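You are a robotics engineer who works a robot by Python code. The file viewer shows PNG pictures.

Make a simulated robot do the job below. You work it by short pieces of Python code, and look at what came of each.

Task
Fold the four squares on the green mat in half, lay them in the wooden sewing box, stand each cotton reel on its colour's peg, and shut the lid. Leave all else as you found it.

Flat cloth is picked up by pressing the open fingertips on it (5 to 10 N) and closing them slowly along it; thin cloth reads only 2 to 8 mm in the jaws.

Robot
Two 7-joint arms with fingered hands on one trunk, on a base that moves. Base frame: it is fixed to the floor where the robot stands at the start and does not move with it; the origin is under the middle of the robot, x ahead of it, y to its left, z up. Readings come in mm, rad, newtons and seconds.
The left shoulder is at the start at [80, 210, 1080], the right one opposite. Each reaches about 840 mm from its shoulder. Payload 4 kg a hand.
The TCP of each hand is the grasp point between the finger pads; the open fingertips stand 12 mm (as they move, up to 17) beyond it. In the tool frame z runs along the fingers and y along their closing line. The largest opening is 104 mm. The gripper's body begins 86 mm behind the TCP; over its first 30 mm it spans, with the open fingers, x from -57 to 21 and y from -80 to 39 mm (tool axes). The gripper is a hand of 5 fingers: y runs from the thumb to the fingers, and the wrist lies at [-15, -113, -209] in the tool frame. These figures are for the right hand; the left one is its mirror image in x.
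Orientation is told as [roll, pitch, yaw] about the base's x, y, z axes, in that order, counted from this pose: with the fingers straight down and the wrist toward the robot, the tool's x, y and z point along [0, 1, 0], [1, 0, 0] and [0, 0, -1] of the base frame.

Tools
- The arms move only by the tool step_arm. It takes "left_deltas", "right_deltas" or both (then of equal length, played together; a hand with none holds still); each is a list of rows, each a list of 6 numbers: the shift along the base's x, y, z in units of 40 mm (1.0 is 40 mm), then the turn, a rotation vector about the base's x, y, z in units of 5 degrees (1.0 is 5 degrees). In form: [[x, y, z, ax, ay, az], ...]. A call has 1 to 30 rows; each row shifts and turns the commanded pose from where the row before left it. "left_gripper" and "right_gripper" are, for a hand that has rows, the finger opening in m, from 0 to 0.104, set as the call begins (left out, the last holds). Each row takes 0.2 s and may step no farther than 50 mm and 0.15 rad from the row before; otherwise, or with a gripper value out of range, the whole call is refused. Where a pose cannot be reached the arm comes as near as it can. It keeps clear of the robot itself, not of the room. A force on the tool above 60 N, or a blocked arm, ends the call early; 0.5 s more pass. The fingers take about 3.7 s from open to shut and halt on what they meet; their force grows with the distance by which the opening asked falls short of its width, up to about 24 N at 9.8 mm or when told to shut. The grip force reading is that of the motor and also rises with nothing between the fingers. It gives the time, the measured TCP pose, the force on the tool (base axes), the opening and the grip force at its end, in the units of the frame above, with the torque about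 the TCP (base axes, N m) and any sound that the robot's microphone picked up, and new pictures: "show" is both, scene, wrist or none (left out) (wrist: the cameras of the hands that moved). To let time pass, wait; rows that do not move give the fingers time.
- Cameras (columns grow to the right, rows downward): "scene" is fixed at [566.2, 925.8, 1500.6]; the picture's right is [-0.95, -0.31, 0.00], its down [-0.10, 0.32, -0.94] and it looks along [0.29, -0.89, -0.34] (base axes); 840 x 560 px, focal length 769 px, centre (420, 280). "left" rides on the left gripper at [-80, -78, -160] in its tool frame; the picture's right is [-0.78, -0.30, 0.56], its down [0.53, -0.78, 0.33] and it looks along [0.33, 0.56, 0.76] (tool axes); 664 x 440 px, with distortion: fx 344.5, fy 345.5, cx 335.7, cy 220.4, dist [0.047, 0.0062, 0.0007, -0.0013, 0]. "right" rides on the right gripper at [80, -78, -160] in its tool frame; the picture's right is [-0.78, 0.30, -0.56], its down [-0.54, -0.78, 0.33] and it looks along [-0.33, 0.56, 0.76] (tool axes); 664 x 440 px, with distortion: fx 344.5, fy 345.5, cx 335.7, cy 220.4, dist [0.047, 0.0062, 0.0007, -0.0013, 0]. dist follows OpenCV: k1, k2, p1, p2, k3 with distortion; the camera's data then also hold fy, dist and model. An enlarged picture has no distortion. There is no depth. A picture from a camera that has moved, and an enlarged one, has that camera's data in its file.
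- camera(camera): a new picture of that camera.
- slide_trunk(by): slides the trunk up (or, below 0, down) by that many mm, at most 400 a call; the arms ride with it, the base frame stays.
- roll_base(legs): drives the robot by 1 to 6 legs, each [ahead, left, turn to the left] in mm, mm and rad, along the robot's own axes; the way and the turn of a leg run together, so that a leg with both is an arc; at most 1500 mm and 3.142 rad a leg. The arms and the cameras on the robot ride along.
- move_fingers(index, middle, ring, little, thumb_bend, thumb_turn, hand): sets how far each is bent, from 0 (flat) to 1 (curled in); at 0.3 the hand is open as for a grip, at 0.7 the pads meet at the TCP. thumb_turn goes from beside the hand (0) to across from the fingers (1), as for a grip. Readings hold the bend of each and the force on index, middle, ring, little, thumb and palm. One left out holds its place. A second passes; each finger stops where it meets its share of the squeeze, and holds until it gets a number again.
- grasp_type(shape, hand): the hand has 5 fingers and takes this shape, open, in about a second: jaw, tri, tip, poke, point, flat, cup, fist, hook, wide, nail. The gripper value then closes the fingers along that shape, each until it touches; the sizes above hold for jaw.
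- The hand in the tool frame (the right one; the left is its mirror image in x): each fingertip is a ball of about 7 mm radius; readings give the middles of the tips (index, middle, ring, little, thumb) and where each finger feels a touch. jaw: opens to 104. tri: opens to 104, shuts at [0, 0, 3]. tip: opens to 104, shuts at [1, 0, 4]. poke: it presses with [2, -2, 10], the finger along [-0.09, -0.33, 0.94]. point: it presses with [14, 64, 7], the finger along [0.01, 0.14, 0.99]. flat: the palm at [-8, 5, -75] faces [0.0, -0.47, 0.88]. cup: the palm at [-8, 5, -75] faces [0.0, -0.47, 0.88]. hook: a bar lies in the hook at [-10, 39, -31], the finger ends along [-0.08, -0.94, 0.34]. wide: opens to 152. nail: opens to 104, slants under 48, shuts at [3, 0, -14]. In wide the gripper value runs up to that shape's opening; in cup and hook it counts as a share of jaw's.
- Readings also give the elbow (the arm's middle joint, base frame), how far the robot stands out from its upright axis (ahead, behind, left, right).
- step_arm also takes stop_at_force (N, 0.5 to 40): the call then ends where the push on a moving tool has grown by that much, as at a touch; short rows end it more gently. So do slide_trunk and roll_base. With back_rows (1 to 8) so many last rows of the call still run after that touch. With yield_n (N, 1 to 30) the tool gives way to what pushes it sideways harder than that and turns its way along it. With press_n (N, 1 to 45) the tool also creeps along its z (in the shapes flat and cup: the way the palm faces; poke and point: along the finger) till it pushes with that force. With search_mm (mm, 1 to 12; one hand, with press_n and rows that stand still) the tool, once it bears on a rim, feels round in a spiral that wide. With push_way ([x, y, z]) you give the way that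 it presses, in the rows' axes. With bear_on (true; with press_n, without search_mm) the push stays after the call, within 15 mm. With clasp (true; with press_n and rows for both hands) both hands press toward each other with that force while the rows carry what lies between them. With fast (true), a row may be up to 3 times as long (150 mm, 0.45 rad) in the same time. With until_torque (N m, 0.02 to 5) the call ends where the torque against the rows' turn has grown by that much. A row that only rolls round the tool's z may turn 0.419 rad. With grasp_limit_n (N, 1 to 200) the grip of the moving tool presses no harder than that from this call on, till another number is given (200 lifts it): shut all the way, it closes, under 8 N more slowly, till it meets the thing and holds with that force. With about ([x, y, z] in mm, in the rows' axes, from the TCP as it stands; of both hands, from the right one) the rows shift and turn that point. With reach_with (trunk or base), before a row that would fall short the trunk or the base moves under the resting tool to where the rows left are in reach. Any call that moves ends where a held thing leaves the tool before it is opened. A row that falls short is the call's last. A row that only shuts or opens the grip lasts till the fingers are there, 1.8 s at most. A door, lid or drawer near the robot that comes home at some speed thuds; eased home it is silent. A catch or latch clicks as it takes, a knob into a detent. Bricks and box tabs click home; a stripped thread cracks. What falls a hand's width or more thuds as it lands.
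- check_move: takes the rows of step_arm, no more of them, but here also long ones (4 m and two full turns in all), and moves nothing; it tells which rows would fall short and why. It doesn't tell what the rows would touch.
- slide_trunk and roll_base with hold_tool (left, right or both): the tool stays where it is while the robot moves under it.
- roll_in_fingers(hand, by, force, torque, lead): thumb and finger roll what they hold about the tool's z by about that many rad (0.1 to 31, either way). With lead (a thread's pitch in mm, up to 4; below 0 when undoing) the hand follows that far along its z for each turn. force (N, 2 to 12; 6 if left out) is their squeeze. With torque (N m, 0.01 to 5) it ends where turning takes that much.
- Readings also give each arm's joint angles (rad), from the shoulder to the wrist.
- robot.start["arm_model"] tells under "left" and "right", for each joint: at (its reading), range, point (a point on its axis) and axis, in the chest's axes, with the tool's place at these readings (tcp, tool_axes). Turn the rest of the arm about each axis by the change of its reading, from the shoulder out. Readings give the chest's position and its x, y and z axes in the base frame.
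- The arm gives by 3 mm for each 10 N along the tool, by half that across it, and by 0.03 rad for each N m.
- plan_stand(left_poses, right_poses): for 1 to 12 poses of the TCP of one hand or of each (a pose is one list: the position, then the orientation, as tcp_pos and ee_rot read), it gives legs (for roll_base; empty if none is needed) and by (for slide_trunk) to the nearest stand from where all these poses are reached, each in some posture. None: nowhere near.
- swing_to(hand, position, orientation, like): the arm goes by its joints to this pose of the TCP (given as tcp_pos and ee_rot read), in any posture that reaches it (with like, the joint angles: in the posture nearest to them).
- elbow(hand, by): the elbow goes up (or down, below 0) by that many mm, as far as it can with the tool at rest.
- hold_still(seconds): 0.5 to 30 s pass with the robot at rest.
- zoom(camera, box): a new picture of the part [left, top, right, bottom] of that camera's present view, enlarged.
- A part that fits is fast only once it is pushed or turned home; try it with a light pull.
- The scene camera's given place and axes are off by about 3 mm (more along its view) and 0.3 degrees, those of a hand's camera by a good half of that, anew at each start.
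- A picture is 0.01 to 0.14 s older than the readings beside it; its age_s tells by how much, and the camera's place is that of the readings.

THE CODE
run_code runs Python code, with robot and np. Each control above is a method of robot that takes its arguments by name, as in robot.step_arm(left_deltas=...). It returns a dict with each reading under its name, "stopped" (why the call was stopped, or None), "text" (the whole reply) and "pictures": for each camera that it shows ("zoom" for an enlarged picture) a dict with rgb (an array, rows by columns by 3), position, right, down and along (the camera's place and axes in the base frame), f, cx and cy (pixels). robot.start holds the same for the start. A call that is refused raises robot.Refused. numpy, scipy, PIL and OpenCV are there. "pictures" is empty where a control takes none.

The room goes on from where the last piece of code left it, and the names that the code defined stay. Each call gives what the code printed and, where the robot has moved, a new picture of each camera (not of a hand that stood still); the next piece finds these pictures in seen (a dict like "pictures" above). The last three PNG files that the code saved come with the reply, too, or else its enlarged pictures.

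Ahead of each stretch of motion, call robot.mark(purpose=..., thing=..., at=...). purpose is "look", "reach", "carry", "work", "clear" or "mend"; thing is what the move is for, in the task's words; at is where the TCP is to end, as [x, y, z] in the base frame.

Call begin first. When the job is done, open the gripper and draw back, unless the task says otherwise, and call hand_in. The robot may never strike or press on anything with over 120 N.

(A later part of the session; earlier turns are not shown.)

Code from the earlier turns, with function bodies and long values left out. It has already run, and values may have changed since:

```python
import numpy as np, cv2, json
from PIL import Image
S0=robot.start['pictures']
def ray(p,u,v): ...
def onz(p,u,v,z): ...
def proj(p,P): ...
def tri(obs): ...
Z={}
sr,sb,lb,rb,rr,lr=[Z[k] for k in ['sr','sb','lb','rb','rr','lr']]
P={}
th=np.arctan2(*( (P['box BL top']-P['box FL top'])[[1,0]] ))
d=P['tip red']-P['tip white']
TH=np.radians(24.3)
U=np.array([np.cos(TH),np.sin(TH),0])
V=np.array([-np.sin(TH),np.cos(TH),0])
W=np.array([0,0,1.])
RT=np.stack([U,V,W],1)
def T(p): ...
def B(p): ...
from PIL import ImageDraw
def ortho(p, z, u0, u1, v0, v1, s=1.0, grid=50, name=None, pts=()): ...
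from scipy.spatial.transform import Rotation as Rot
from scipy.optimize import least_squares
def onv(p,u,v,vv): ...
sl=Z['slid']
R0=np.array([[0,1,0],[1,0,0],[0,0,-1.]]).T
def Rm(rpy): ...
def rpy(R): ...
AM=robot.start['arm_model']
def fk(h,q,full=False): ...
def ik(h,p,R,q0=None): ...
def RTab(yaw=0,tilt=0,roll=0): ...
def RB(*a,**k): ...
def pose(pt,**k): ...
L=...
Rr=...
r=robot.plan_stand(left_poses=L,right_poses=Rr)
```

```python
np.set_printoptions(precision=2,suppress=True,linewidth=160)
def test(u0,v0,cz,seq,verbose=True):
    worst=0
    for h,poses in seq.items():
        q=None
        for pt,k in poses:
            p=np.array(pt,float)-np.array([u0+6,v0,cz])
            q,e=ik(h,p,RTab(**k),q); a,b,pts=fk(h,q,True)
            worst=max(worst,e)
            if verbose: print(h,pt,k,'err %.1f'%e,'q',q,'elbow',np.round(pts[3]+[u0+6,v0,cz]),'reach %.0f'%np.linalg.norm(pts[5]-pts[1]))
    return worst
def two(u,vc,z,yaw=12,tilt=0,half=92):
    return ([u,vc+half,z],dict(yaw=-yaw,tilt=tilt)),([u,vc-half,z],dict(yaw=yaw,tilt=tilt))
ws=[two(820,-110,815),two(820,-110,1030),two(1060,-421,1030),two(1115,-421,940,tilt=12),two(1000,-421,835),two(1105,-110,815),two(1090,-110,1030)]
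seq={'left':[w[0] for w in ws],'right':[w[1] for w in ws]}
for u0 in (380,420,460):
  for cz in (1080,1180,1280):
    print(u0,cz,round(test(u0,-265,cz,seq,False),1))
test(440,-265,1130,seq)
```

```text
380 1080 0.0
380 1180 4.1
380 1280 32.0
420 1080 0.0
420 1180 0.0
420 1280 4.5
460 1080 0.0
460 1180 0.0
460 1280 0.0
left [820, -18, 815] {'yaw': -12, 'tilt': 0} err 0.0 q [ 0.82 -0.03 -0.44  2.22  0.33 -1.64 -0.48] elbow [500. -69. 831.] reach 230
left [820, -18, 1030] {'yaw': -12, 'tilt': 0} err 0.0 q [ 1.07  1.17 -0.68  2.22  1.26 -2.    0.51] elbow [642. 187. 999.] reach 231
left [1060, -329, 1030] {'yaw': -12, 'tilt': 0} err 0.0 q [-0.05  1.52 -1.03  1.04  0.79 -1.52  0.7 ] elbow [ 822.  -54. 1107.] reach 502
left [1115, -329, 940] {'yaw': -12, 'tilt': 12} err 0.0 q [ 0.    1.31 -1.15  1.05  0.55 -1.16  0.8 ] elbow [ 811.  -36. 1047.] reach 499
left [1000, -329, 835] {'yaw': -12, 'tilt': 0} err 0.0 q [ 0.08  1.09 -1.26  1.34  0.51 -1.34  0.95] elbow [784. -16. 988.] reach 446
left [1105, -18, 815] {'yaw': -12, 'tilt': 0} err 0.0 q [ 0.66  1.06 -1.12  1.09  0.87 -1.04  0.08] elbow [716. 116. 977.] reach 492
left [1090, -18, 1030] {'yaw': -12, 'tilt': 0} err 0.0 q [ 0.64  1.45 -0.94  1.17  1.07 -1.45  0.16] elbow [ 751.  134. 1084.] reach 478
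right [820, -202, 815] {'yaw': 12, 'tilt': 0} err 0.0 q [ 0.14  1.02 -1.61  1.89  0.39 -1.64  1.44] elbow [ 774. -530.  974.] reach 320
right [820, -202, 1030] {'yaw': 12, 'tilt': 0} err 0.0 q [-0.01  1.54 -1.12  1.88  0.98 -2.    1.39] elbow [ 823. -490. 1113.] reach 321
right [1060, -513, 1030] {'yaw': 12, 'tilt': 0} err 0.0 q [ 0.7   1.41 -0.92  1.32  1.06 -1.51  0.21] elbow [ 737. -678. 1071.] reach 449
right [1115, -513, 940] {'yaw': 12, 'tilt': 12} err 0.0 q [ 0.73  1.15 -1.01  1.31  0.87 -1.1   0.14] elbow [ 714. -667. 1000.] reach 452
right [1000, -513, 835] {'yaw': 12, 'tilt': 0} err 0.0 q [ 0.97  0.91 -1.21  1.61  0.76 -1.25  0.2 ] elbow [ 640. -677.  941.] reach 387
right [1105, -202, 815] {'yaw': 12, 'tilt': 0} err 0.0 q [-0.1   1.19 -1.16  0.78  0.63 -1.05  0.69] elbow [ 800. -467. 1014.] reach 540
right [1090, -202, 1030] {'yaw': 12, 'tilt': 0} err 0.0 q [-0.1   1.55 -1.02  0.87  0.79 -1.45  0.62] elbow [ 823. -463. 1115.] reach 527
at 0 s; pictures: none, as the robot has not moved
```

```python
last=robot.start
def leg_to(u,v,head=TH):
    x,y,h=last['robot x, y, heading']
    g=B([u,v,0])[:2]-np.array([x,y]); dth=head-h
    a=-(h+dth/2); s=np.sinc(dth/2/np.pi)
    d=np.array([[np.cos(a),-np.sin(a)],[np.sin(a),np.cos(a)]])@g/s
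    return [float(d[0]),float(d[1]),float(dth)]
def show(r,keys=('tcp','f','o')):
    global last; last=r
    print('t',r.get('t'),'stopped:',r['stopped'])
    for h in ('left','right'):
        if h+'_tcp_pos' in r:
            e=Rot.from_matrix(RT.T@Rm(r[h+'_ee_rot'])@R0.T).as_euler('xyz',degrees=True)
            print(' ',h,'T',T(r[h+'_tcp_pos']).round(1),'roll/tilt/yaw',np.round([e[0],-e[1],e[2]],1),'F',T(r[h+'_force']).round(1),'open',r[h+'_opening'],'grip',r[h+'_grip_force'],'ff',r[h+'_finger forces'])
    if 'robot x, y, heading' in r:
        x,y,hd=r['robot x, y, heading']; print('  base T',T([x,y,0])[:2].round(1),'head',round(np.degrees(hd),2),'chest z',r['chest position'][2])
    if 'sound' in r['text'] or 'heard' in r['text']: print([l for l in r['text'].split('\n') if 'sound' in l or 'heard' in l])
    return r
lg=leg_to(410,-265); print(lg)
robot.mark(purpose='reach',thing='yellow square',at=B([820,-202,815]).tolist())
r=show(robot.roll_base(legs=[lg])); print(r['text'])
```

```text
[463.3874705535324, -174.27956354523843, 0.4241150082346221]
t 4.3 stopped: None
  left T [ 928.9  -26.6 1157.2] roll/tilt/yaw [ 0.  -0.2  0.4] F [ 0.5 -0.1 -1.6] open 103.6 grip 0.1 ff [0.1, 0.1, 0.1, 0.1, 0.0, 0.1]
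  right T [ 962.5 -420.9 1161.7] roll/tilt/yaw [ 0.  -0.2  0.4] F [ 0.7  1.  -0.1] open 103.6 grip 0.1 ff [0.0, 0.0, 0.0, 0.1, 0.0, 0.0]
  base T [ 416.9 -266.2] head 24.81 chest z 1079.2
t: 4.3
left_tcp_pos: [857.6, 358.0, 1157.2]
left_ee_rot: [0.0, 0.003, 0.431]
left_force: [0.5, 0.1, -1.6]
left_moment: [-0.08, -0.01, -0.03]
left_opening: 103.6
left_grip_force: 0.1
left_shape: jaw
left_bend: [0.3, 0.3, 0.3, 0.3, 0.3, 0.97]
left_finger forces: [0.1, 0.1, 0.1, 0.1, 0.0, 0.1]
left_fingertips: [[-6.1, 58.5, 3.4], [11.3, 58.8, 3.3], [27.7, 60.1, -0.2], [42.9, 57.1, -18.4], [0.0, -58.8, 1.9]]
left_joint angles: [0.682, 1.791, -0.642, 1.421, 1.173, -2.016, 0.557]
left_elbow: [596.0, 427.0, 1129.0]
right_tcp_pos: [1050.4, 12.5, 1161.7]
right_ee_rot: [0.0, 0.003, 0.431]
right_force: [0.2, 1.2, -0.1]
right_moment: [-0.22, 0.09, -0.1]
right_opening: 103.6
right_grip_force: 0.1
right_shape: jaw
right_bend: [0.3, 0.3, 0.3, 0.3, 0.3, 0.97]
right_finger forces: [0.0, 0.0, 0.0, 0.1, 0.0, 0.0]
right_fingertips: [[5.4, 58.6, 2.5], [-10.7, 58.4, 4.1], [-27.5, 58.9, -0.1], [-42.5, 56.9, -18.7], [-0.1, -59.0, 2.1]]
right_joint angles: [0.435, 1.824, -0.7, 1.297, 1.038, -2.007, 0.625]
right_elbow: [945.0, -240.0, 1140.0]
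trunk travel left (down, up): [-454.0, 386.0]
robot x, y, heading: [489.5, -71.1, 0.433]
stands out: [620.0, 270.0, 480.0, 420.0]
chest position: [494.1, -66.9, 1079.2]
chest axes: [[0.9086, 0.4176, -0.0036], [-0.4176, 0.9086, -0.0002], [0.0032, 0.0017, 1.0]]
at 4 s; pictures: scene, right, left
```

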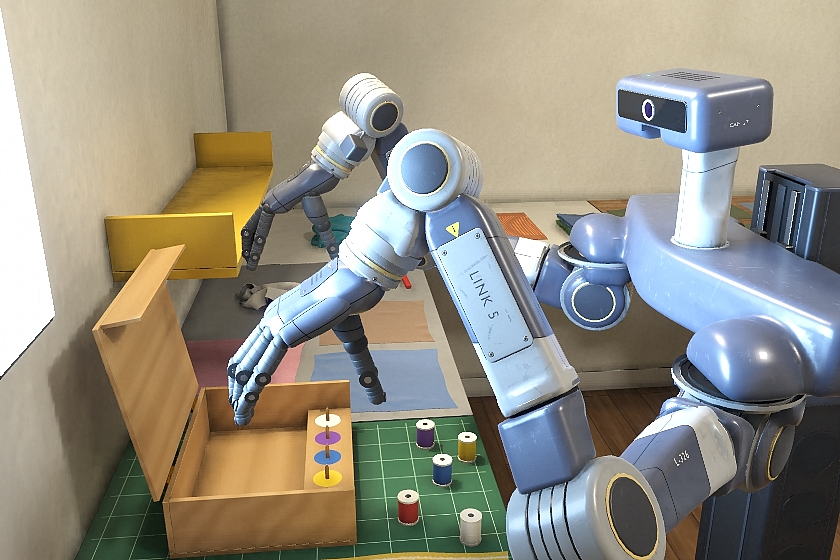

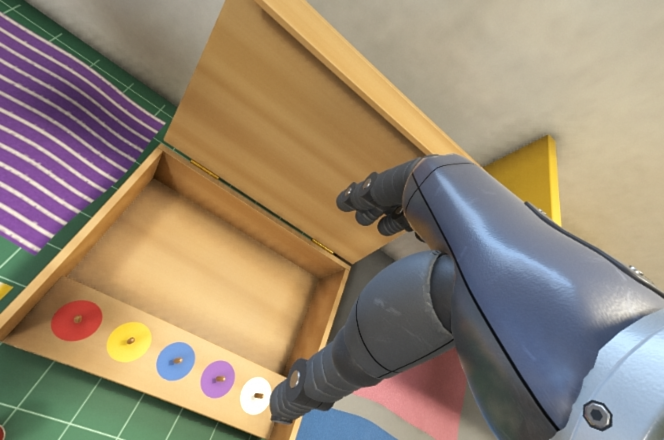

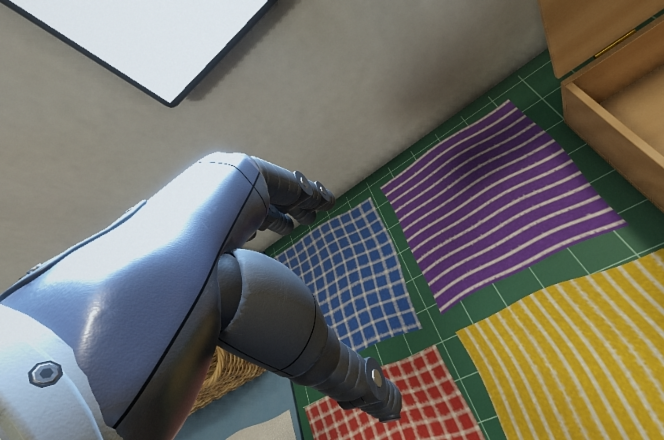

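```python
S1=dict(seen)
ortho(S1['left'],805,660,1290,-350,450,s=1.8,name='o1.png')
ortho(S1['right'],812,850,1200,-620,-200,s=2.5,name='o2.png');
ortho(S0['left'],805,660,1000,-300,320,s=2.4,name='o3.png');
```

```text
at 4 s; pictures: o1.png, o2.png, o3.png
```

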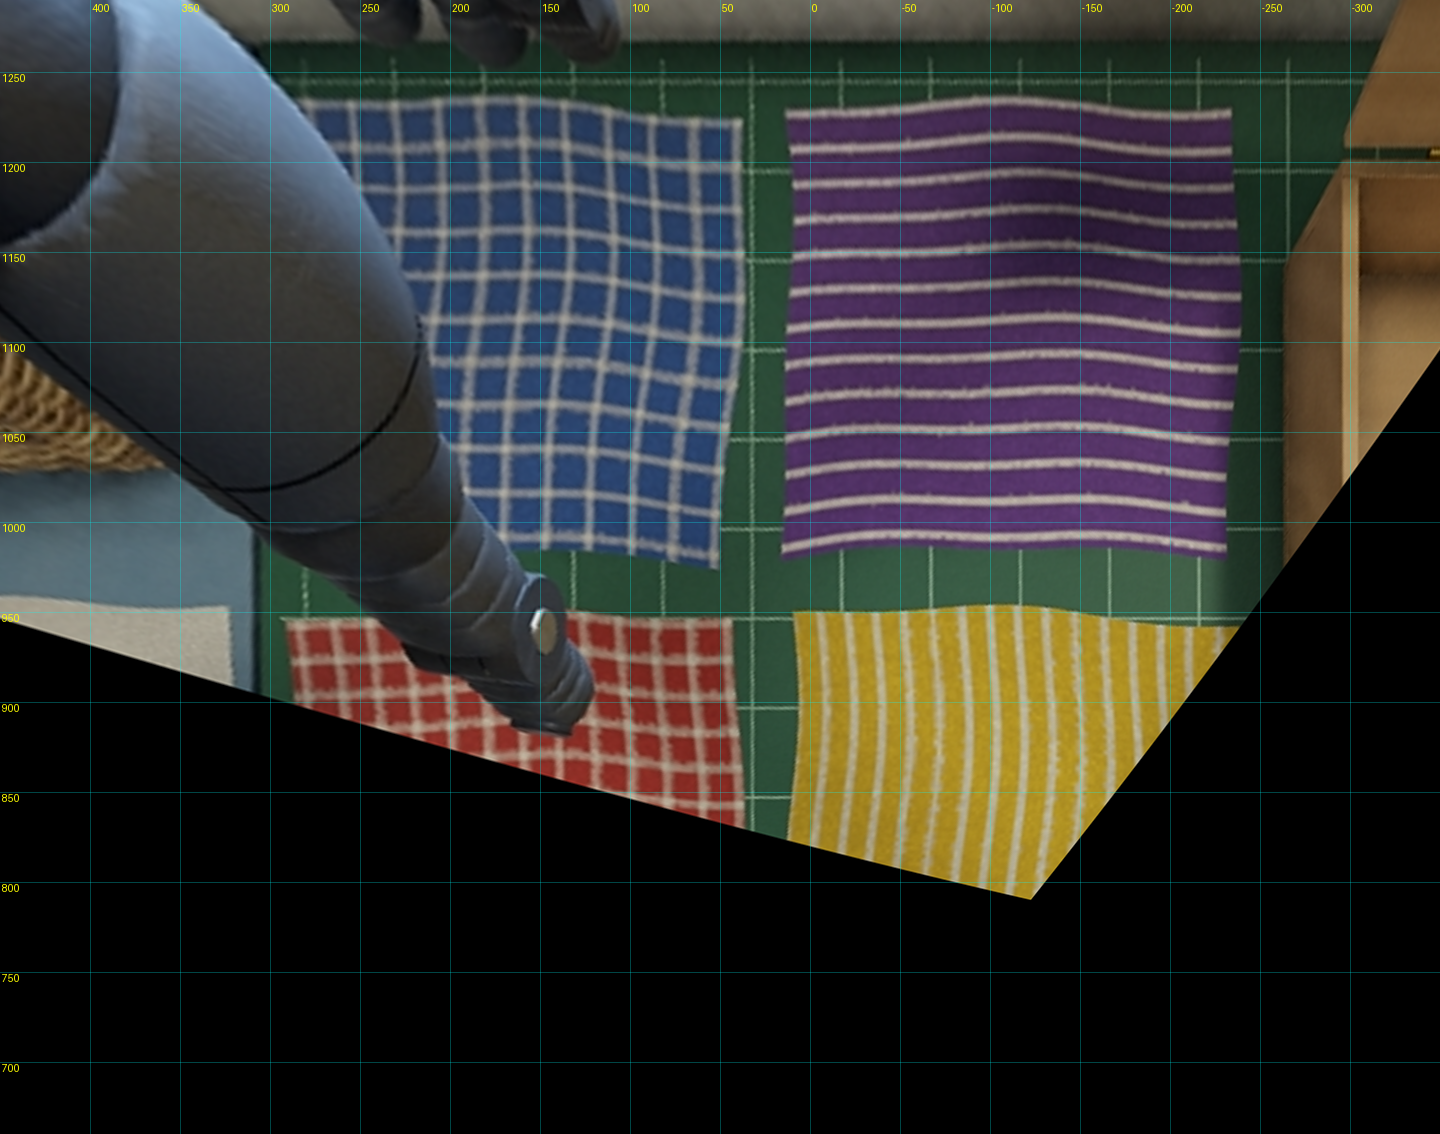

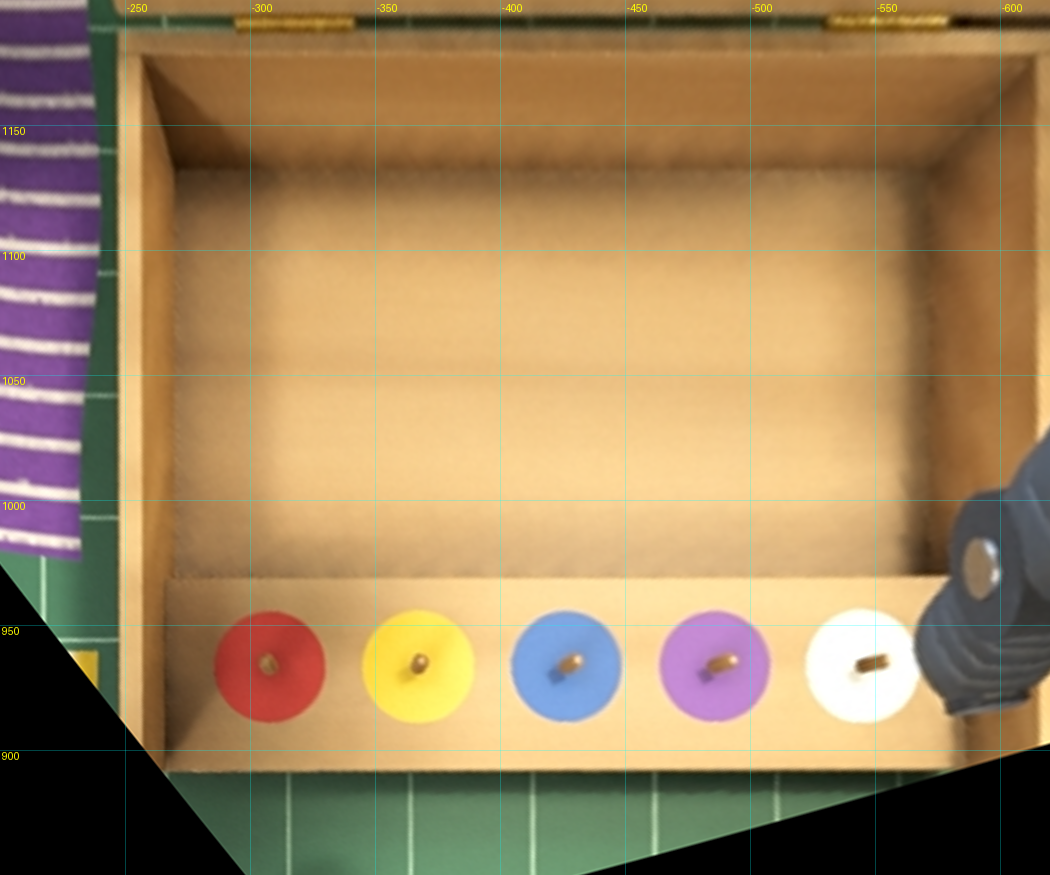

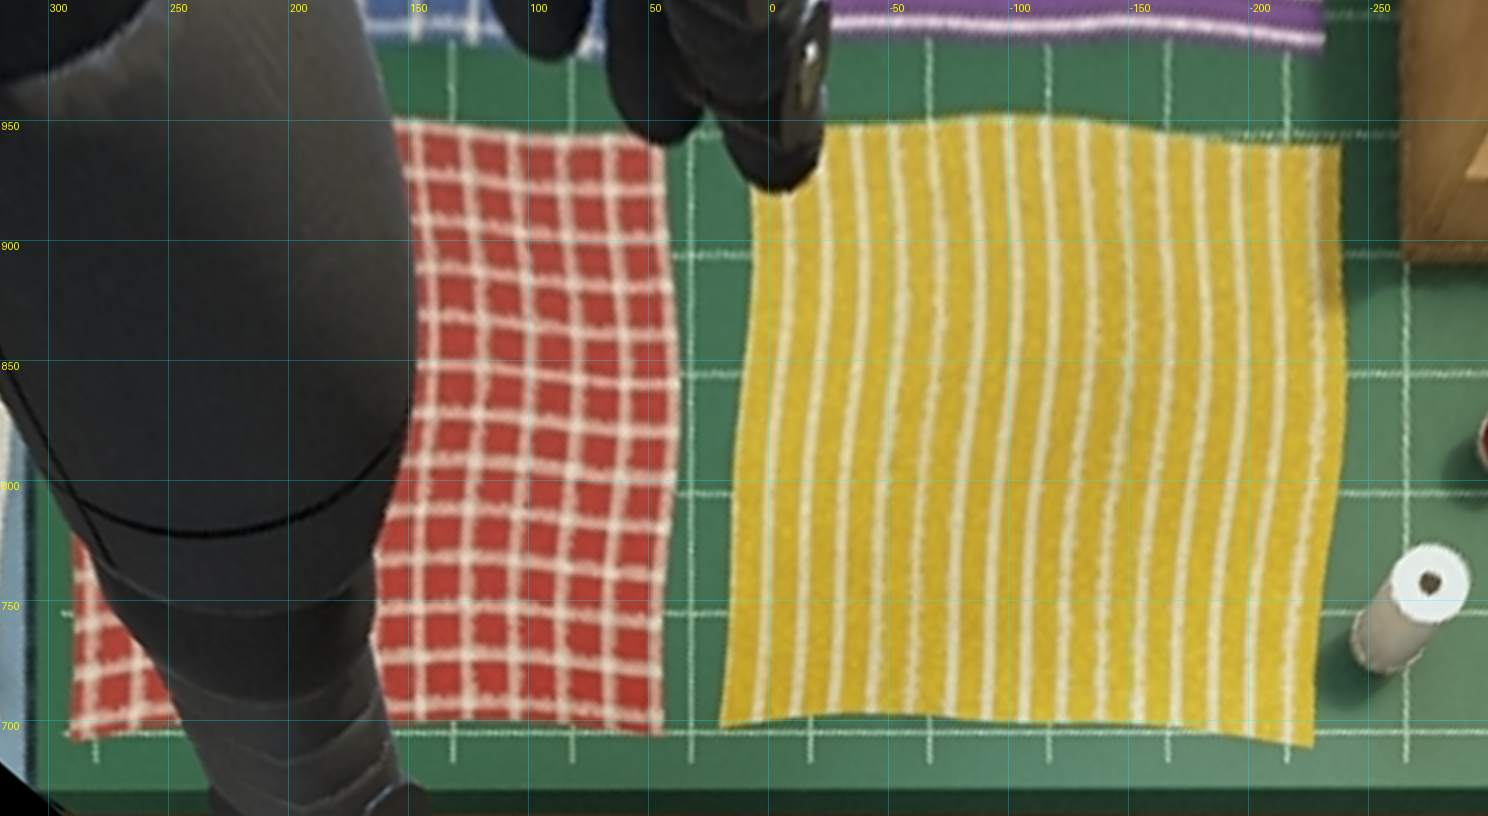

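```python
from scipy.spatial.transform import Slerp
def cur(h,r=None):
    r=r or last
    return T(r[h+'_tcp_pos']), RT.T@Rm(r[h+'_ee_rot'])
def dense(wps,rad):
    # wps: list of (p,R); rounded polyline; rad: list of fractions (in,out) per inner corner
    n=len(wps); Pp=np.array([w[0] for w in wps],float)
    R_0=wps[0][1]; Rv=np.array([Rot.from_matrix(w[1]@R_0.T).as_rotvec() for w in wps])
    X=np.hstack([Pp,Rv]); out=[]; prev=X[0]
    for i in range(1,n-1):
        a=X[i]+(X[i-1]-X[i])*rad[i-1][0]; b=X[i]+(X[i+1]-X[i])*rad[i-1][1]
        out+= [prev+(a-prev)*t for t in np.linspace(0,1,40,endpoint=False)]
        out+= [(1-t)**2*a+2*t*(1-t)*X[i]+t*t*b for t in np.linspace(0,1,40,endpoint=False)]
        prev=b
    out+=[prev+(X[-1]-prev)*t for t in np.linspace(0,1,41)]
    return np.array(out),R_0
def plan(paths,vmax=36,acc=12,rnd=45,v0=0,v1=0,start=None):
    # paths: {hand:[(p,R),...]} in table frame (without the start); returns rows per hand
    W={h:[(start[h] if start else cur(h))]+[(np.array(p,float),R) for p,R in w] for h,w in paths.items()}
    n=len(next(iter(W.values())))
    seg=[max(max(np.linalg.norm(w[i+1][0]-w[i][0]),1e-6) for w in W.values()) for i in range(n-1)]
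    rn=rnd if isinstance(rnd,(list,tuple)) else [rnd]*(n-2)
    rad=[(min(rn[i-1]/seg[i-1],0.5 if i>1 else 0.9),min(rn[i-1]/seg[i],0.5 if i<n-2 else 0.9)) for i in range(1,n-1)]
    D={h:dense(w,rad) for h,w in W.items()}
    ds=np.max([np.maximum(np.linalg.norm(np.diff(d[:,:3],axis=0),axis=1),300*np.linalg.norm(np.diff(d[:,3:],axis=0),axis=1)) for d,_ in D.values()],axis=0)
    s=np.r_[0,np.cumsum(ds+1e-9)]; Ltot=s[-1]
    for N in range(1,200):
        k=np.arange(N); st=np.minimum(vmax,np.minimum(v0+acc*(k+0.7),v1+acc*(N-k-0.3)))
        if st.sum()>=Ltot: break
    ss=np.r_[0,np.cumsum(st)]*Ltot/st.sum()
    rows={};pts={}
    for h,(d,R_0) in D.items():
        X=np.stack([np.interp(ss,s,d[:,j]) for j in range(6)],1); pts[h]=X[:,:3]
        Rs=[RT@Rot.from_rotvec(x[3:]).as_matrix()@R_0 for x in X]
        rows[h+'_deltas']=[list(map(float,np.r_[B(X[i+1,:3]-X[i,:3])/40,Rot.from_matrix(Rs[i+1]@Rs[i].T).as_rotvec()/np.radians(5)])) for i in range(N)]
    plan.pts=pts
    return rows
def chk(rows):
    r=robot.check_move(**rows); print('check:',len(next(iter(rows.values()))),'rows:',r['text']); return r
def still(n,hands=('left','right')): return {h+'_deltas':[[0]*6]*n for h in hands}
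YW=12
RL,RR=RTab(yaw=-YW),RTab(yaw=YW)
gl,gr=np.array([824,-22.]),np.array([816,-205.])
rows=plan({'left':[([*gl,940],RL),([*gl,829],RL)],'right':[([*gr,940],RR),([*gr,829],RR)]},rnd=70)
print(plan.pts['right'].round(0)); chk(rows)
```

```text
[[ 962. -421. 1162.]
 [ 959. -416. 1156.]
 [ 950. -403. 1143.]
 [ 936. -382. 1122.]
 [ 921. -360. 1099.]
 [ 906. -337. 1076.]
 [ 890. -315. 1053.]
 [ 875. -292. 1029.]
 [ 860. -269. 1006.]
 [ 844. -247.  983.]
 [ 831. -227.  956.]
 [ 821. -213.  925.]
 [ 817. -206.  890.]
 [ 816. -205.  858.]
 [ 816. -205.  837.]
 [ 816. -205.  829.]]
check: 15 rows: every row is in reach
left fingertips at the last pose, as now bent (base frame): [[816.0, 324.0, 827.0], [814.0, 341.0, 826.0], [811.0, 358.0, 830.0], [805.0, 372.0, 849.0], [701.0, 305.0, 828.0]]
right fingertips at the last pose, as now bent (base frame): [[869.0, 187.0, 827.0], [880.0, 174.0, 826.0], [890.0, 160.0, 830.0], [898.0, 147.0, 849.0], [779.0, 113.0, 828.0]]
at 4 s; pictures: scene
```

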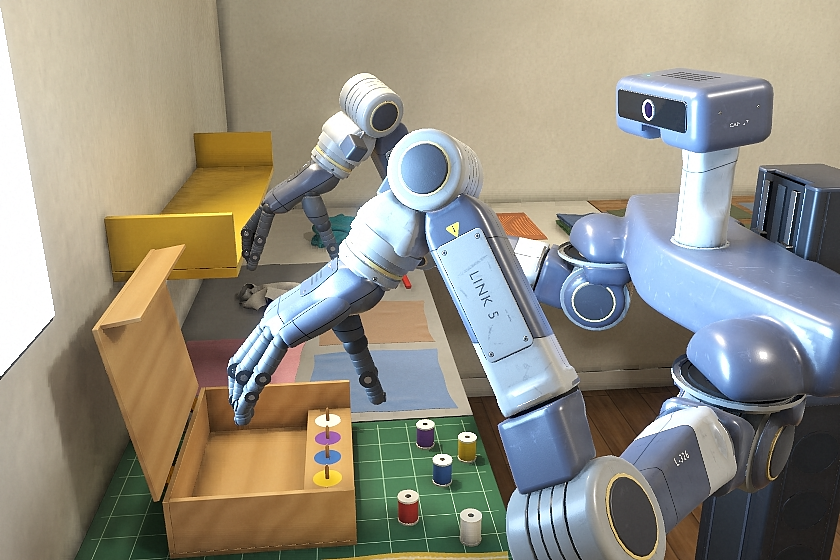

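```python
robot.mark(purpose='reach',thing='yellow square',at=B([*gr,818]).tolist())
r=show(robot.step_arm(**rows,left_gripper=0.045,right_gripper=0.045))
print(r['left_fingertips'],r['right_fingertips'],T(r['left_elbow']),T(r['right_elbow']))
```

```text
t 8.4 stopped: None
  left T [822.4 -22.3 829.9] roll/tilt/yaw [  0.1  -0.2 -11.7] F [ 0.4  0.2 -0.5] open 45.1 grip 0.1 ff [0.0, 0.0, 0.0, 0.0, 0.0, 0.0]
  right T [ 813.9 -204.8  830.1] roll/tilt/yaw [-0.2 -0.  12. ] F [-2.   1.   0.1] open 45.1 grip 0.1 ff [0.0, 0.1, 0.0, 0.0, 0.0, 0.0]
  base T [ 417.  -266.3] head 24.81 chest z 1079.1
[[-5.9, 28.3, 3.7], [10.4, 29.1, 3.9], [26.1, 29.8, 0.2], [41.5, 31.7, -12.0], [0.6, -29.2, 2.6]] [[6.0, 29.7, 3.4], [-10.5, 29.2, 4.2], [-27.6, 30.5, 0.7], [-41.7, 32.2, -12.2], [0.4, -29.6, 3.3]] [510.38 199.66 918.  ] [ 794.35 -529.83 1047.  ]
at 8 s; pictures: scene, right, left
```

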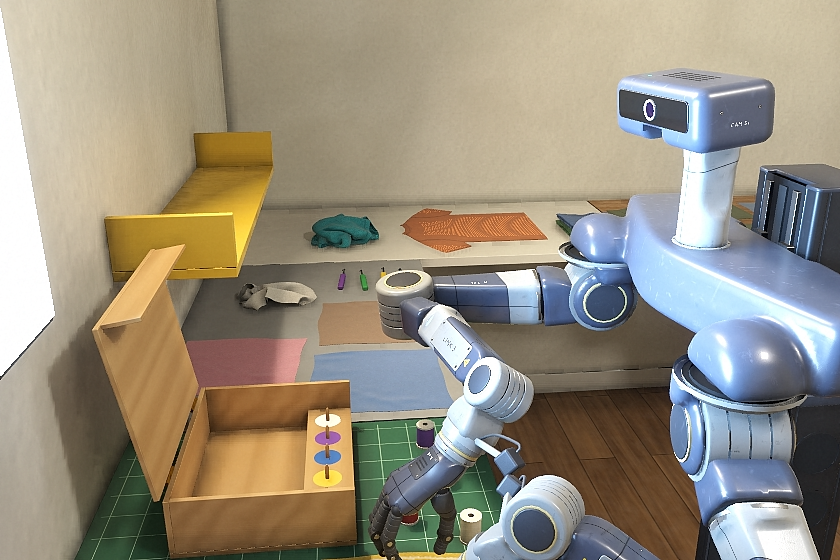

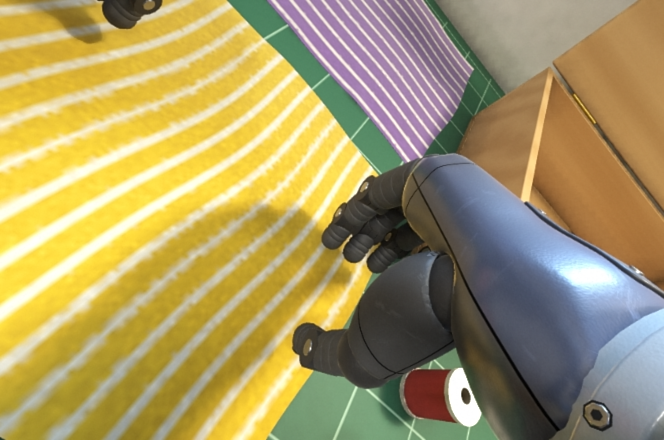

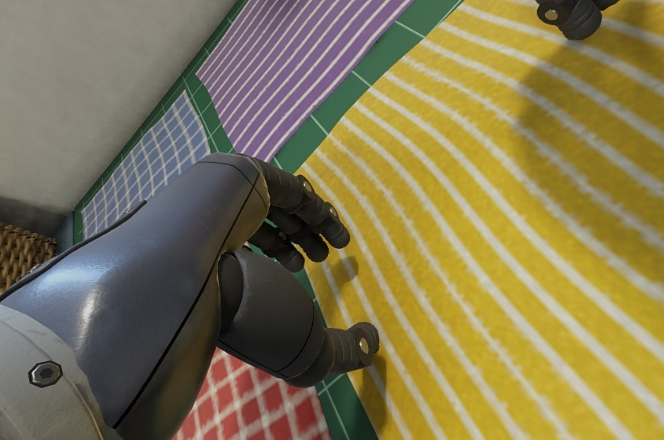

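```python
robot.mark(purpose='work',thing='yellow square',at=B([*gr,816]).tolist())
rows={'left_deltas':[list(B([1.6,0,-6])/40)+[0,0,0],list(B([0,0,-4])/40)+[0,0,0]]+[[0]*6]*3,'right_deltas':[list(B([2,0,-6])/40)+[0,0,0],list(B([0,0,-4])/40)+[0,0,0]]+[[0]*6]*3}
r=show(robot.step_arm(**rows,press_n=7)); print(r['text'][:400])
```

```text
t 9.6 stopped: None
  left T [823.7 -22.5 811.9] roll/tilt/yaw [  0.2   0.1 -11.7] F [0.6 0.8 8.6] open 45.6 grip 0.0 ff [0.0, 0.0, 0.1, 0.0, 2.4, 0.0]
  right T [ 815.8 -205.3  812.2] roll/tilt/yaw [-0.1  0.2 12. ] F [0.2 0.5 7.6] open 45.4 grip 0.0 ff [0.0, 0.0, 0.1, 0.0, 0.4, 0.1]
  base T [ 417.  -266.3] head 24.81 chest z 1079.5
t: 9.6
left_tcp_pos: [760.0, 318.5, 811.9]
left_ee_rot: [0.004, -0.002, 0.22]
left_force: [0.2, 1.0, 8.6]
left_mean force: [0.39, 0.41, 3.79]
left_moment: [0.04, 0.06, 0.04]
left_opening: 45.6
left_grip_force: 0.0
left_shape: jaw
left_bend: [0.53, 0.53, 0.52, 0.53, 0.52, 1.0]
left_finger forces: [0.0, 0.0, 0.1, 0.0, 2.4, 0.0]
left_fingertips: [[-5.9, 28.3, 3.7], [10.4, 29.1, 3.9], [26.1, 29.8, 0.2
at 10 s; pictures: scene, right, left
```

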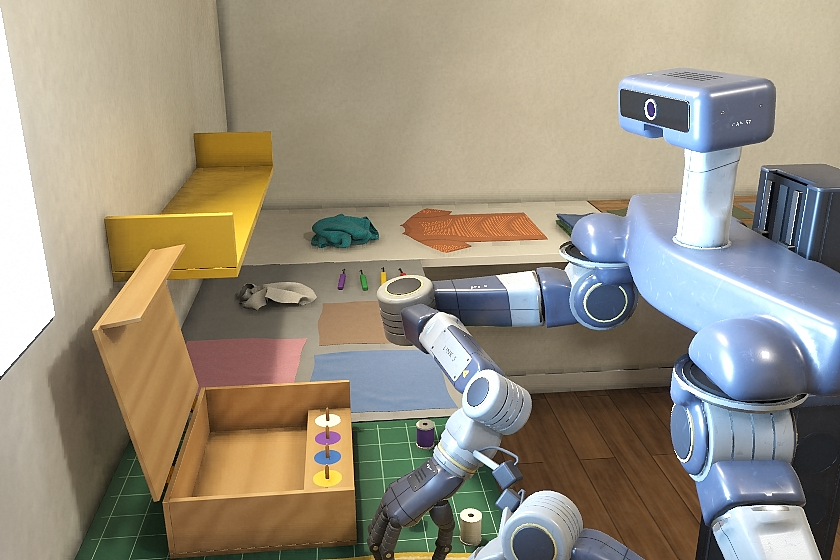

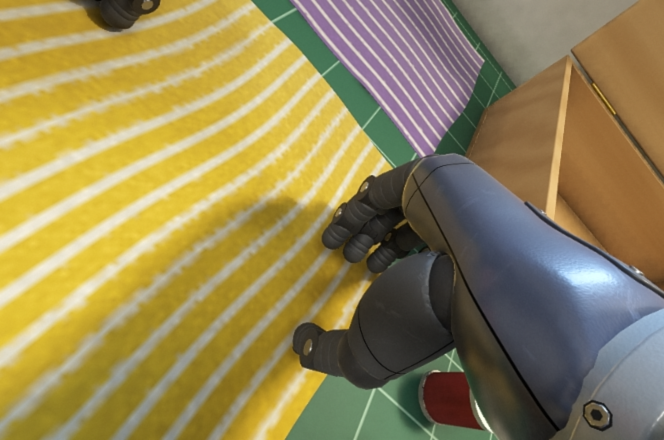

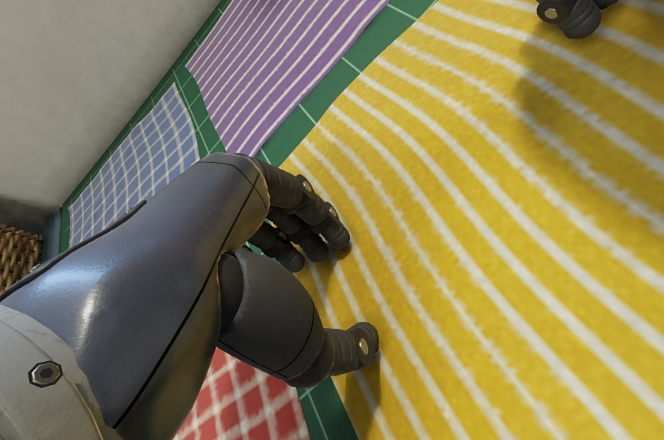

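```python
r=show(robot.step_arm(**still(9),press_n=7,left_gripper=0.0,right_gripper=0.0)); print(r['left_fingertips'],r['right_fingertips'])
```

```text
t 13.0 stopped: stopped in row 1 (right hand): the held thing left the tool; the commanded pose is now the measured one
  left T [824.2 -22.  810.9] roll/tilt/yaw [ -0.1   0.5 -12.1] F [-0.7  1.2  1.6] open 6.7 grip 23.6 ff [0.0, 0.0, 0.1, 0.0, 0.0, 0.0]
  right T [ 816.1 -205.6  811.8] roll/tilt/yaw [-0.1  0.2 11.9] F [-1.5 -1.2  5.1] open 0.0 grip 0.0 ff [0.1, 0.0, 0.0, 0.1, 0.1, 0.0]
  base T [ 416.9 -266.4] head 24.81 chest z 1079.2
[[-5.9, 16.8, 3.4], [11.3, 0.3, 0.5], [28.0, 9.0, -0.7], [43.0, 10.5, -11.7], [-1.4, 10.2, -5.6]] [[6.4, 10.7, 2.9], [-11.2, -2.8, 3.2], [-28.9, 0.1, 0.8], [-43.1, 2.9, -11.5], [1.6, -5.1, 2.4]]
at 13 s; pictures: scene, right, left
```

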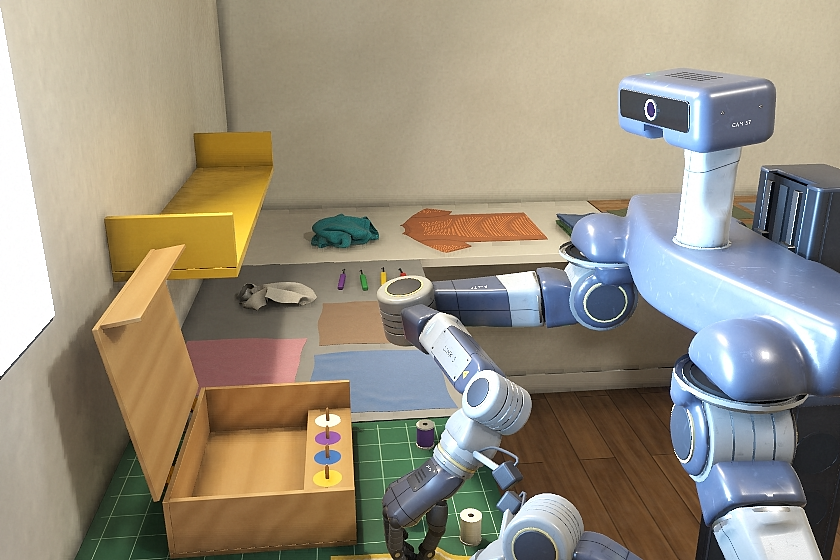

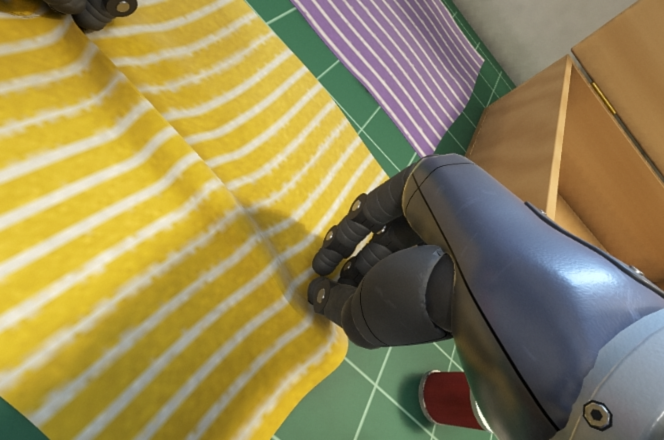

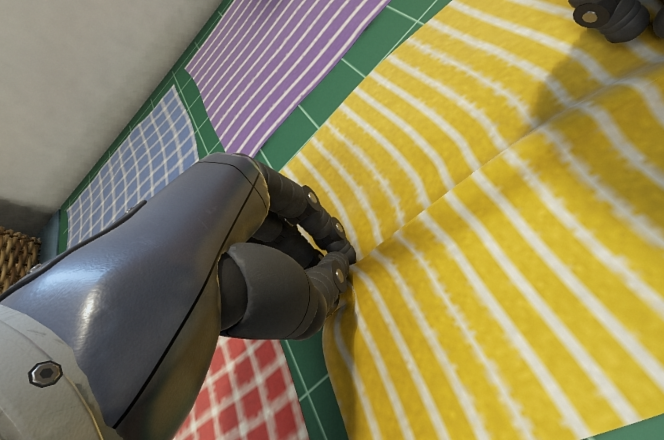

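```python
print(r['text'])
for cam,box in [('right',[250,200,430,360]),('left',[260,180,440,340]),('scene',[340,480,500,560])]:
    robot.zoom(camera=cam,box=box)
```

```text
t: 13.0
left_tcp_pos: [760.2, 319.1, 810.9]
left_ee_rot: [-0.002, -0.009, 0.213]
left_force: [-1.1, 0.8, 1.6]
left_moment: [-0.09, -0.07, 0.02]
left_opening: 6.7
left_grip_force: 23.6
left_shape: jaw
left_bend: [0.65, 0.73, 0.69, 0.69, 0.79, 1.0]
left_finger forces: [0.0, 0.0, 0.1, 0.0, 0.0, 0.0]
left_fingertips: [[-5.9, 16.8, 3.4], [11.3, 0.3, 0.5], [28.0, 9.0, -0.7], [43.0, 10.5, -11.7], [-1.4, 10.2, -5.6]]
left_joint angles: [1.485, 0.956, -1.562, 2.206, 0.806, -1.318, 0.394]
left_elbow: [374.0, 379.0, 906.0]
right_tcp_pos: [828.4, 148.5, 811.8]
right_ee_rot: [-0.002, -0.003, 0.632]
right_force: [-0.9, -1.7, 5.1]
right_moment: [0.26, -0.13, -0.09]
right_opening: 0.0
right_grip_force: 0.0
right_shape: jaw
right_bend: [0.68, 0.72, 0.71, 0.71, 0.71, 1.0]
right_finger forces: [0.1, 0.0, 0.0, 0.1, 0.1, 0.0]
right_fingertips: [[6.4, 10.7, 2.9], [-11.2, -2.8, 3.2], [-28.9, 0.1, 0.8], [-43.1, 2.9, -11.5], [1.6, -5.1, 2.4]]
right_joint angles: [0.136, 1.415, -1.689, 1.909, 0.733, -1.534, 1.62]
right_elbow: [941.0, -159.0, 1035.0]
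left joints allow a turn about the tool's z of: [3.665, -0.873]
right joints allow a turn about the tool's z of: [1.745, -4.014]
trunk travel left (down, up): [-454.0, 386.0]
robot x, y, heading: [489.6, -71.2, 0.433]
stands out: [460.0, 270.0, 530.0, 330.0]
chest position: [491.5, -67.6, 1079.2]
chest axes: [[0.9086, 0.4177, -0.0011], [-0.4177, 0.9086, -0.0007], [0.0007, 0.0011, 1.0]]
stopped in row 1 (right hand): the held thing left the tool; the commanded pose is now the measured one
at 13 s; pictures: 023_zoom.png, 024_zoom.png, 025_zoom.png
```

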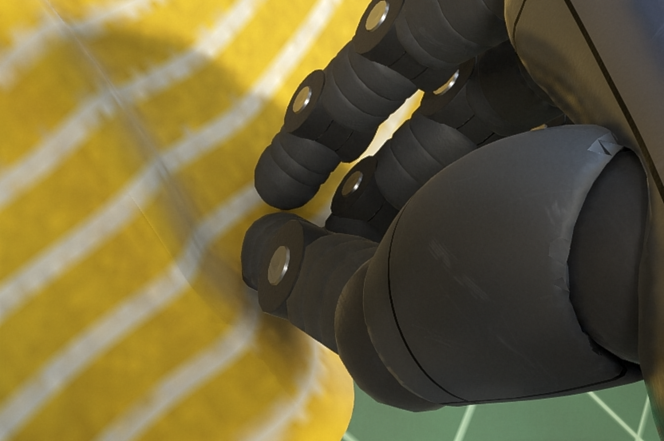

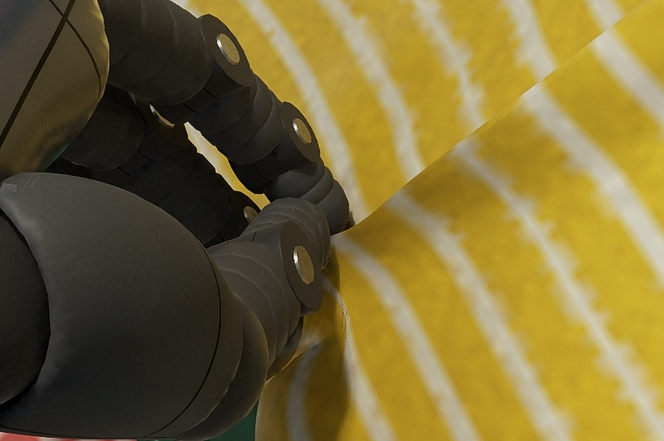

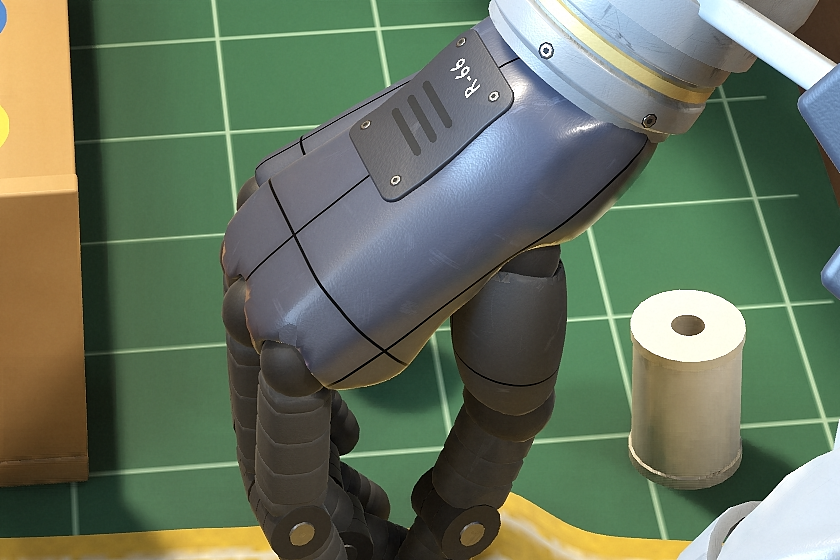

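```python
S2=dict(seen)
ortho(S2['left'],805,670,1000,-280,60,s=2.4,name='o1.png',pts=[cur('left')[0],cur('right')[0]])
ortho(S2['right'],805,670,1000,-280,60,s=2.4,name='o2.png',pts=[cur('left')[0],cur('right')[0]]);
```

```text
at 13 s; pictures: o1.png, o2.png
```

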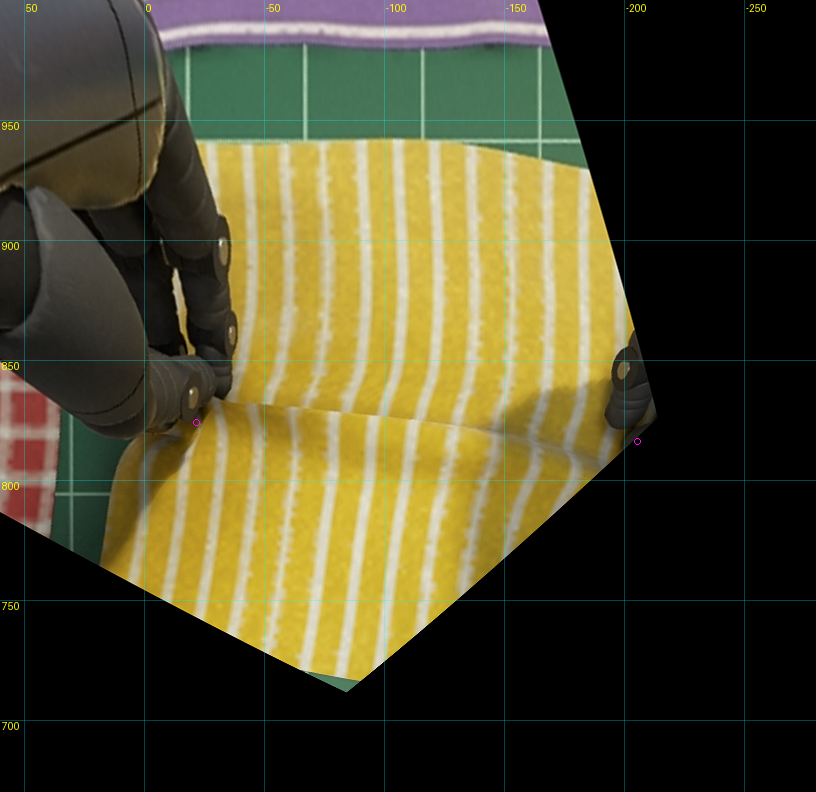

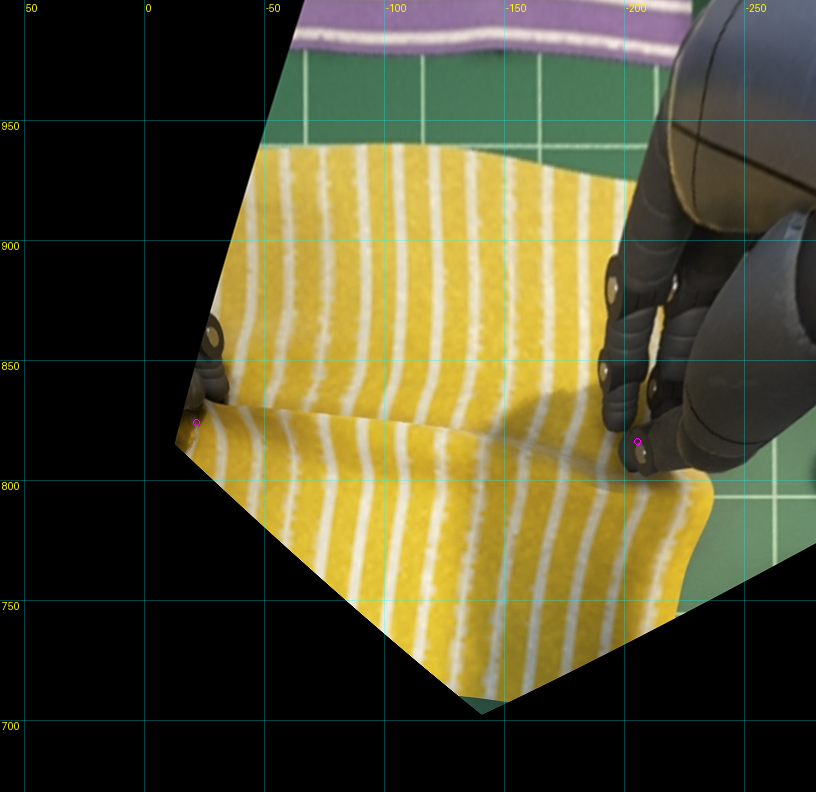

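```python
ZT=802.0
robot.mark(purpose='mend',thing='yellow square',at=B([815,-203,812]).tolist())
up=lambda d:list(map(float,B(d)/40))+[0,0,0]
r=show(robot.step_arm(right_deltas=[up([0,1,12]),up([-1,1,5])]+[[0]*6]*8+[up([0,0,-5]),up([0,0,-5])],right_gripper=0.07))
r=show(robot.step_arm(right_deltas=[up([0,0,-4])]+[[0]*6]*4,press_n=9)); print(r['right_fingertips'])
```

```text
t 15.9 stopped: None
  left T [824.2 -21.4 811.5] roll/tilt/yaw [ -0.1   0.6 -12. ] F [-1.2  1.7  3.5] open 2.5 grip 24.2 ff [0.1, 0.0, 0.0, 0.0, 0.0, 0.0]
  right T [ 814.8 -203.2  816.4] roll/tilt/yaw [-0.2 -0.  11.9] F [ 0.4  1.  -0.8] open 71.4 grip 0.1 ff [0.0, 0.0, 0.0, 0.1, 0.1, 0.0]
  base T [ 417.  -266.3] head 24.81 chest z 1079.2
t 17.4 stopped: None
  left T [824.2 -21.8 811.5] roll/tilt/yaw [  0.    0.6 -12. ] F [-0.2  1.4  2.9] open 2.5 grip 24.2 ff [0.0, 0.0, 0.0, 0.0, 0.1, 0.1]
  right T [ 814.9 -202.9  812. ] roll/tilt/yaw [-0.2  0.3 11.8] F [-0.8 -0.2  8. ] open 69.4 grip 0.0 ff [0.1, 0.0, 0.0, 0.0, 0.0, 0.1]
  base T [ 416.9 -266.4] head 24.81 chest z 1079.1
[[6.4, 41.5, 4.1], [-11.0, 41.1, 4.3], [-28.0, 42.8, 0.1], [-41.6, 39.8, -11.7], [-0.7, -43.8, 2.5]]
at 17 s; pictures: scene, right, left
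```

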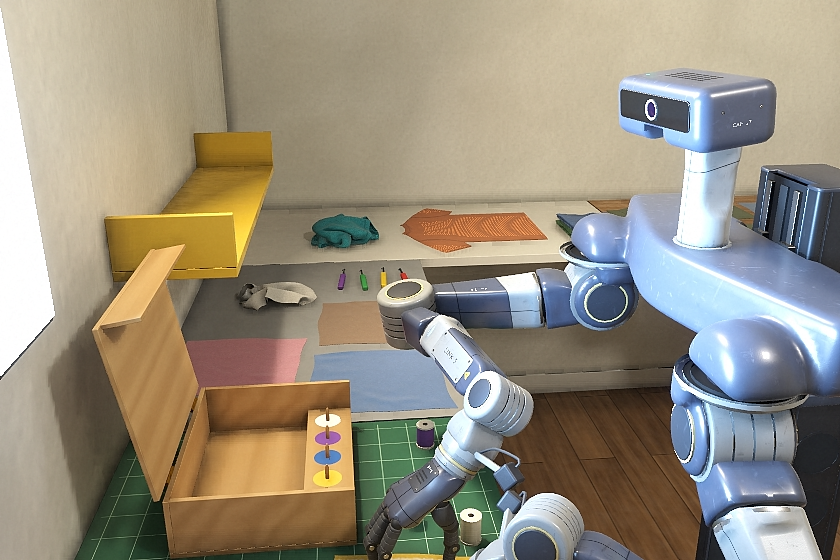

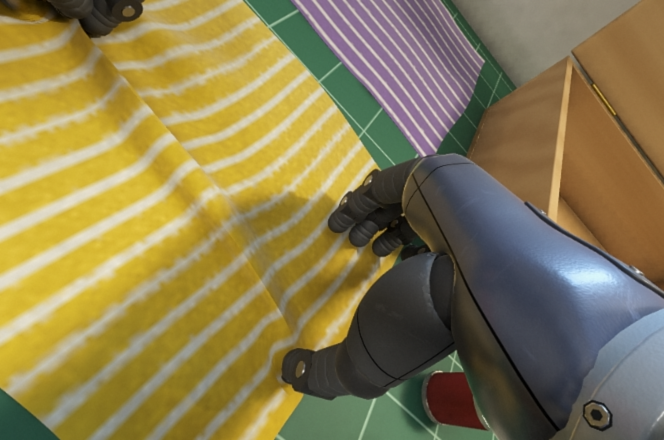

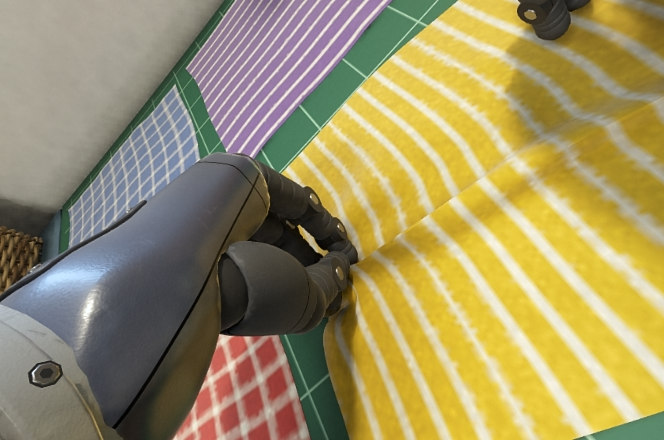

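```python
def trn(tilt): return list(map(float,-V*tilt/5))
r=show(robot.step_arm(right_deltas=[[0,0,0]+trn(0.8)]+[[0]*6]*5,press_n=9,right_gripper=0.0)); print(r['right_fingertips'])
robot.zoom(camera='right',box=[200,150,460,400]);
```

```text
t 19.1 stopped: None
  left T [824.2 -21.7 811.5] roll/tilt/yaw [ -0.1   0.6 -12. ] F [-0.6  1.3  3.2] open 2.5 grip 23.9 ff [0.0, 0.0, 0.0, 0.0, 0.0, 0.1]
  right T [ 816.  -202.7  812.2] roll/tilt/yaw [-0.2  0.8 11.7] F [1.4 2.8 9.3] open 61.9 grip 4.0 ff [0.1, 0.0, 0.1, 0.0, 0.0, 0.0]
  base T [ 417.1 -266.3] head 24.81 chest z 1079.2
[[5.3, 31.1, 3.3], [-10.9, 39.8, 4.9], [-27.1, 19.1, -0.6], [-41.7, 43.5, -12.2], [-0.7, -43.8, 2.5]]
at 19 s; pictures: scene, right, 030_zoom.png
```

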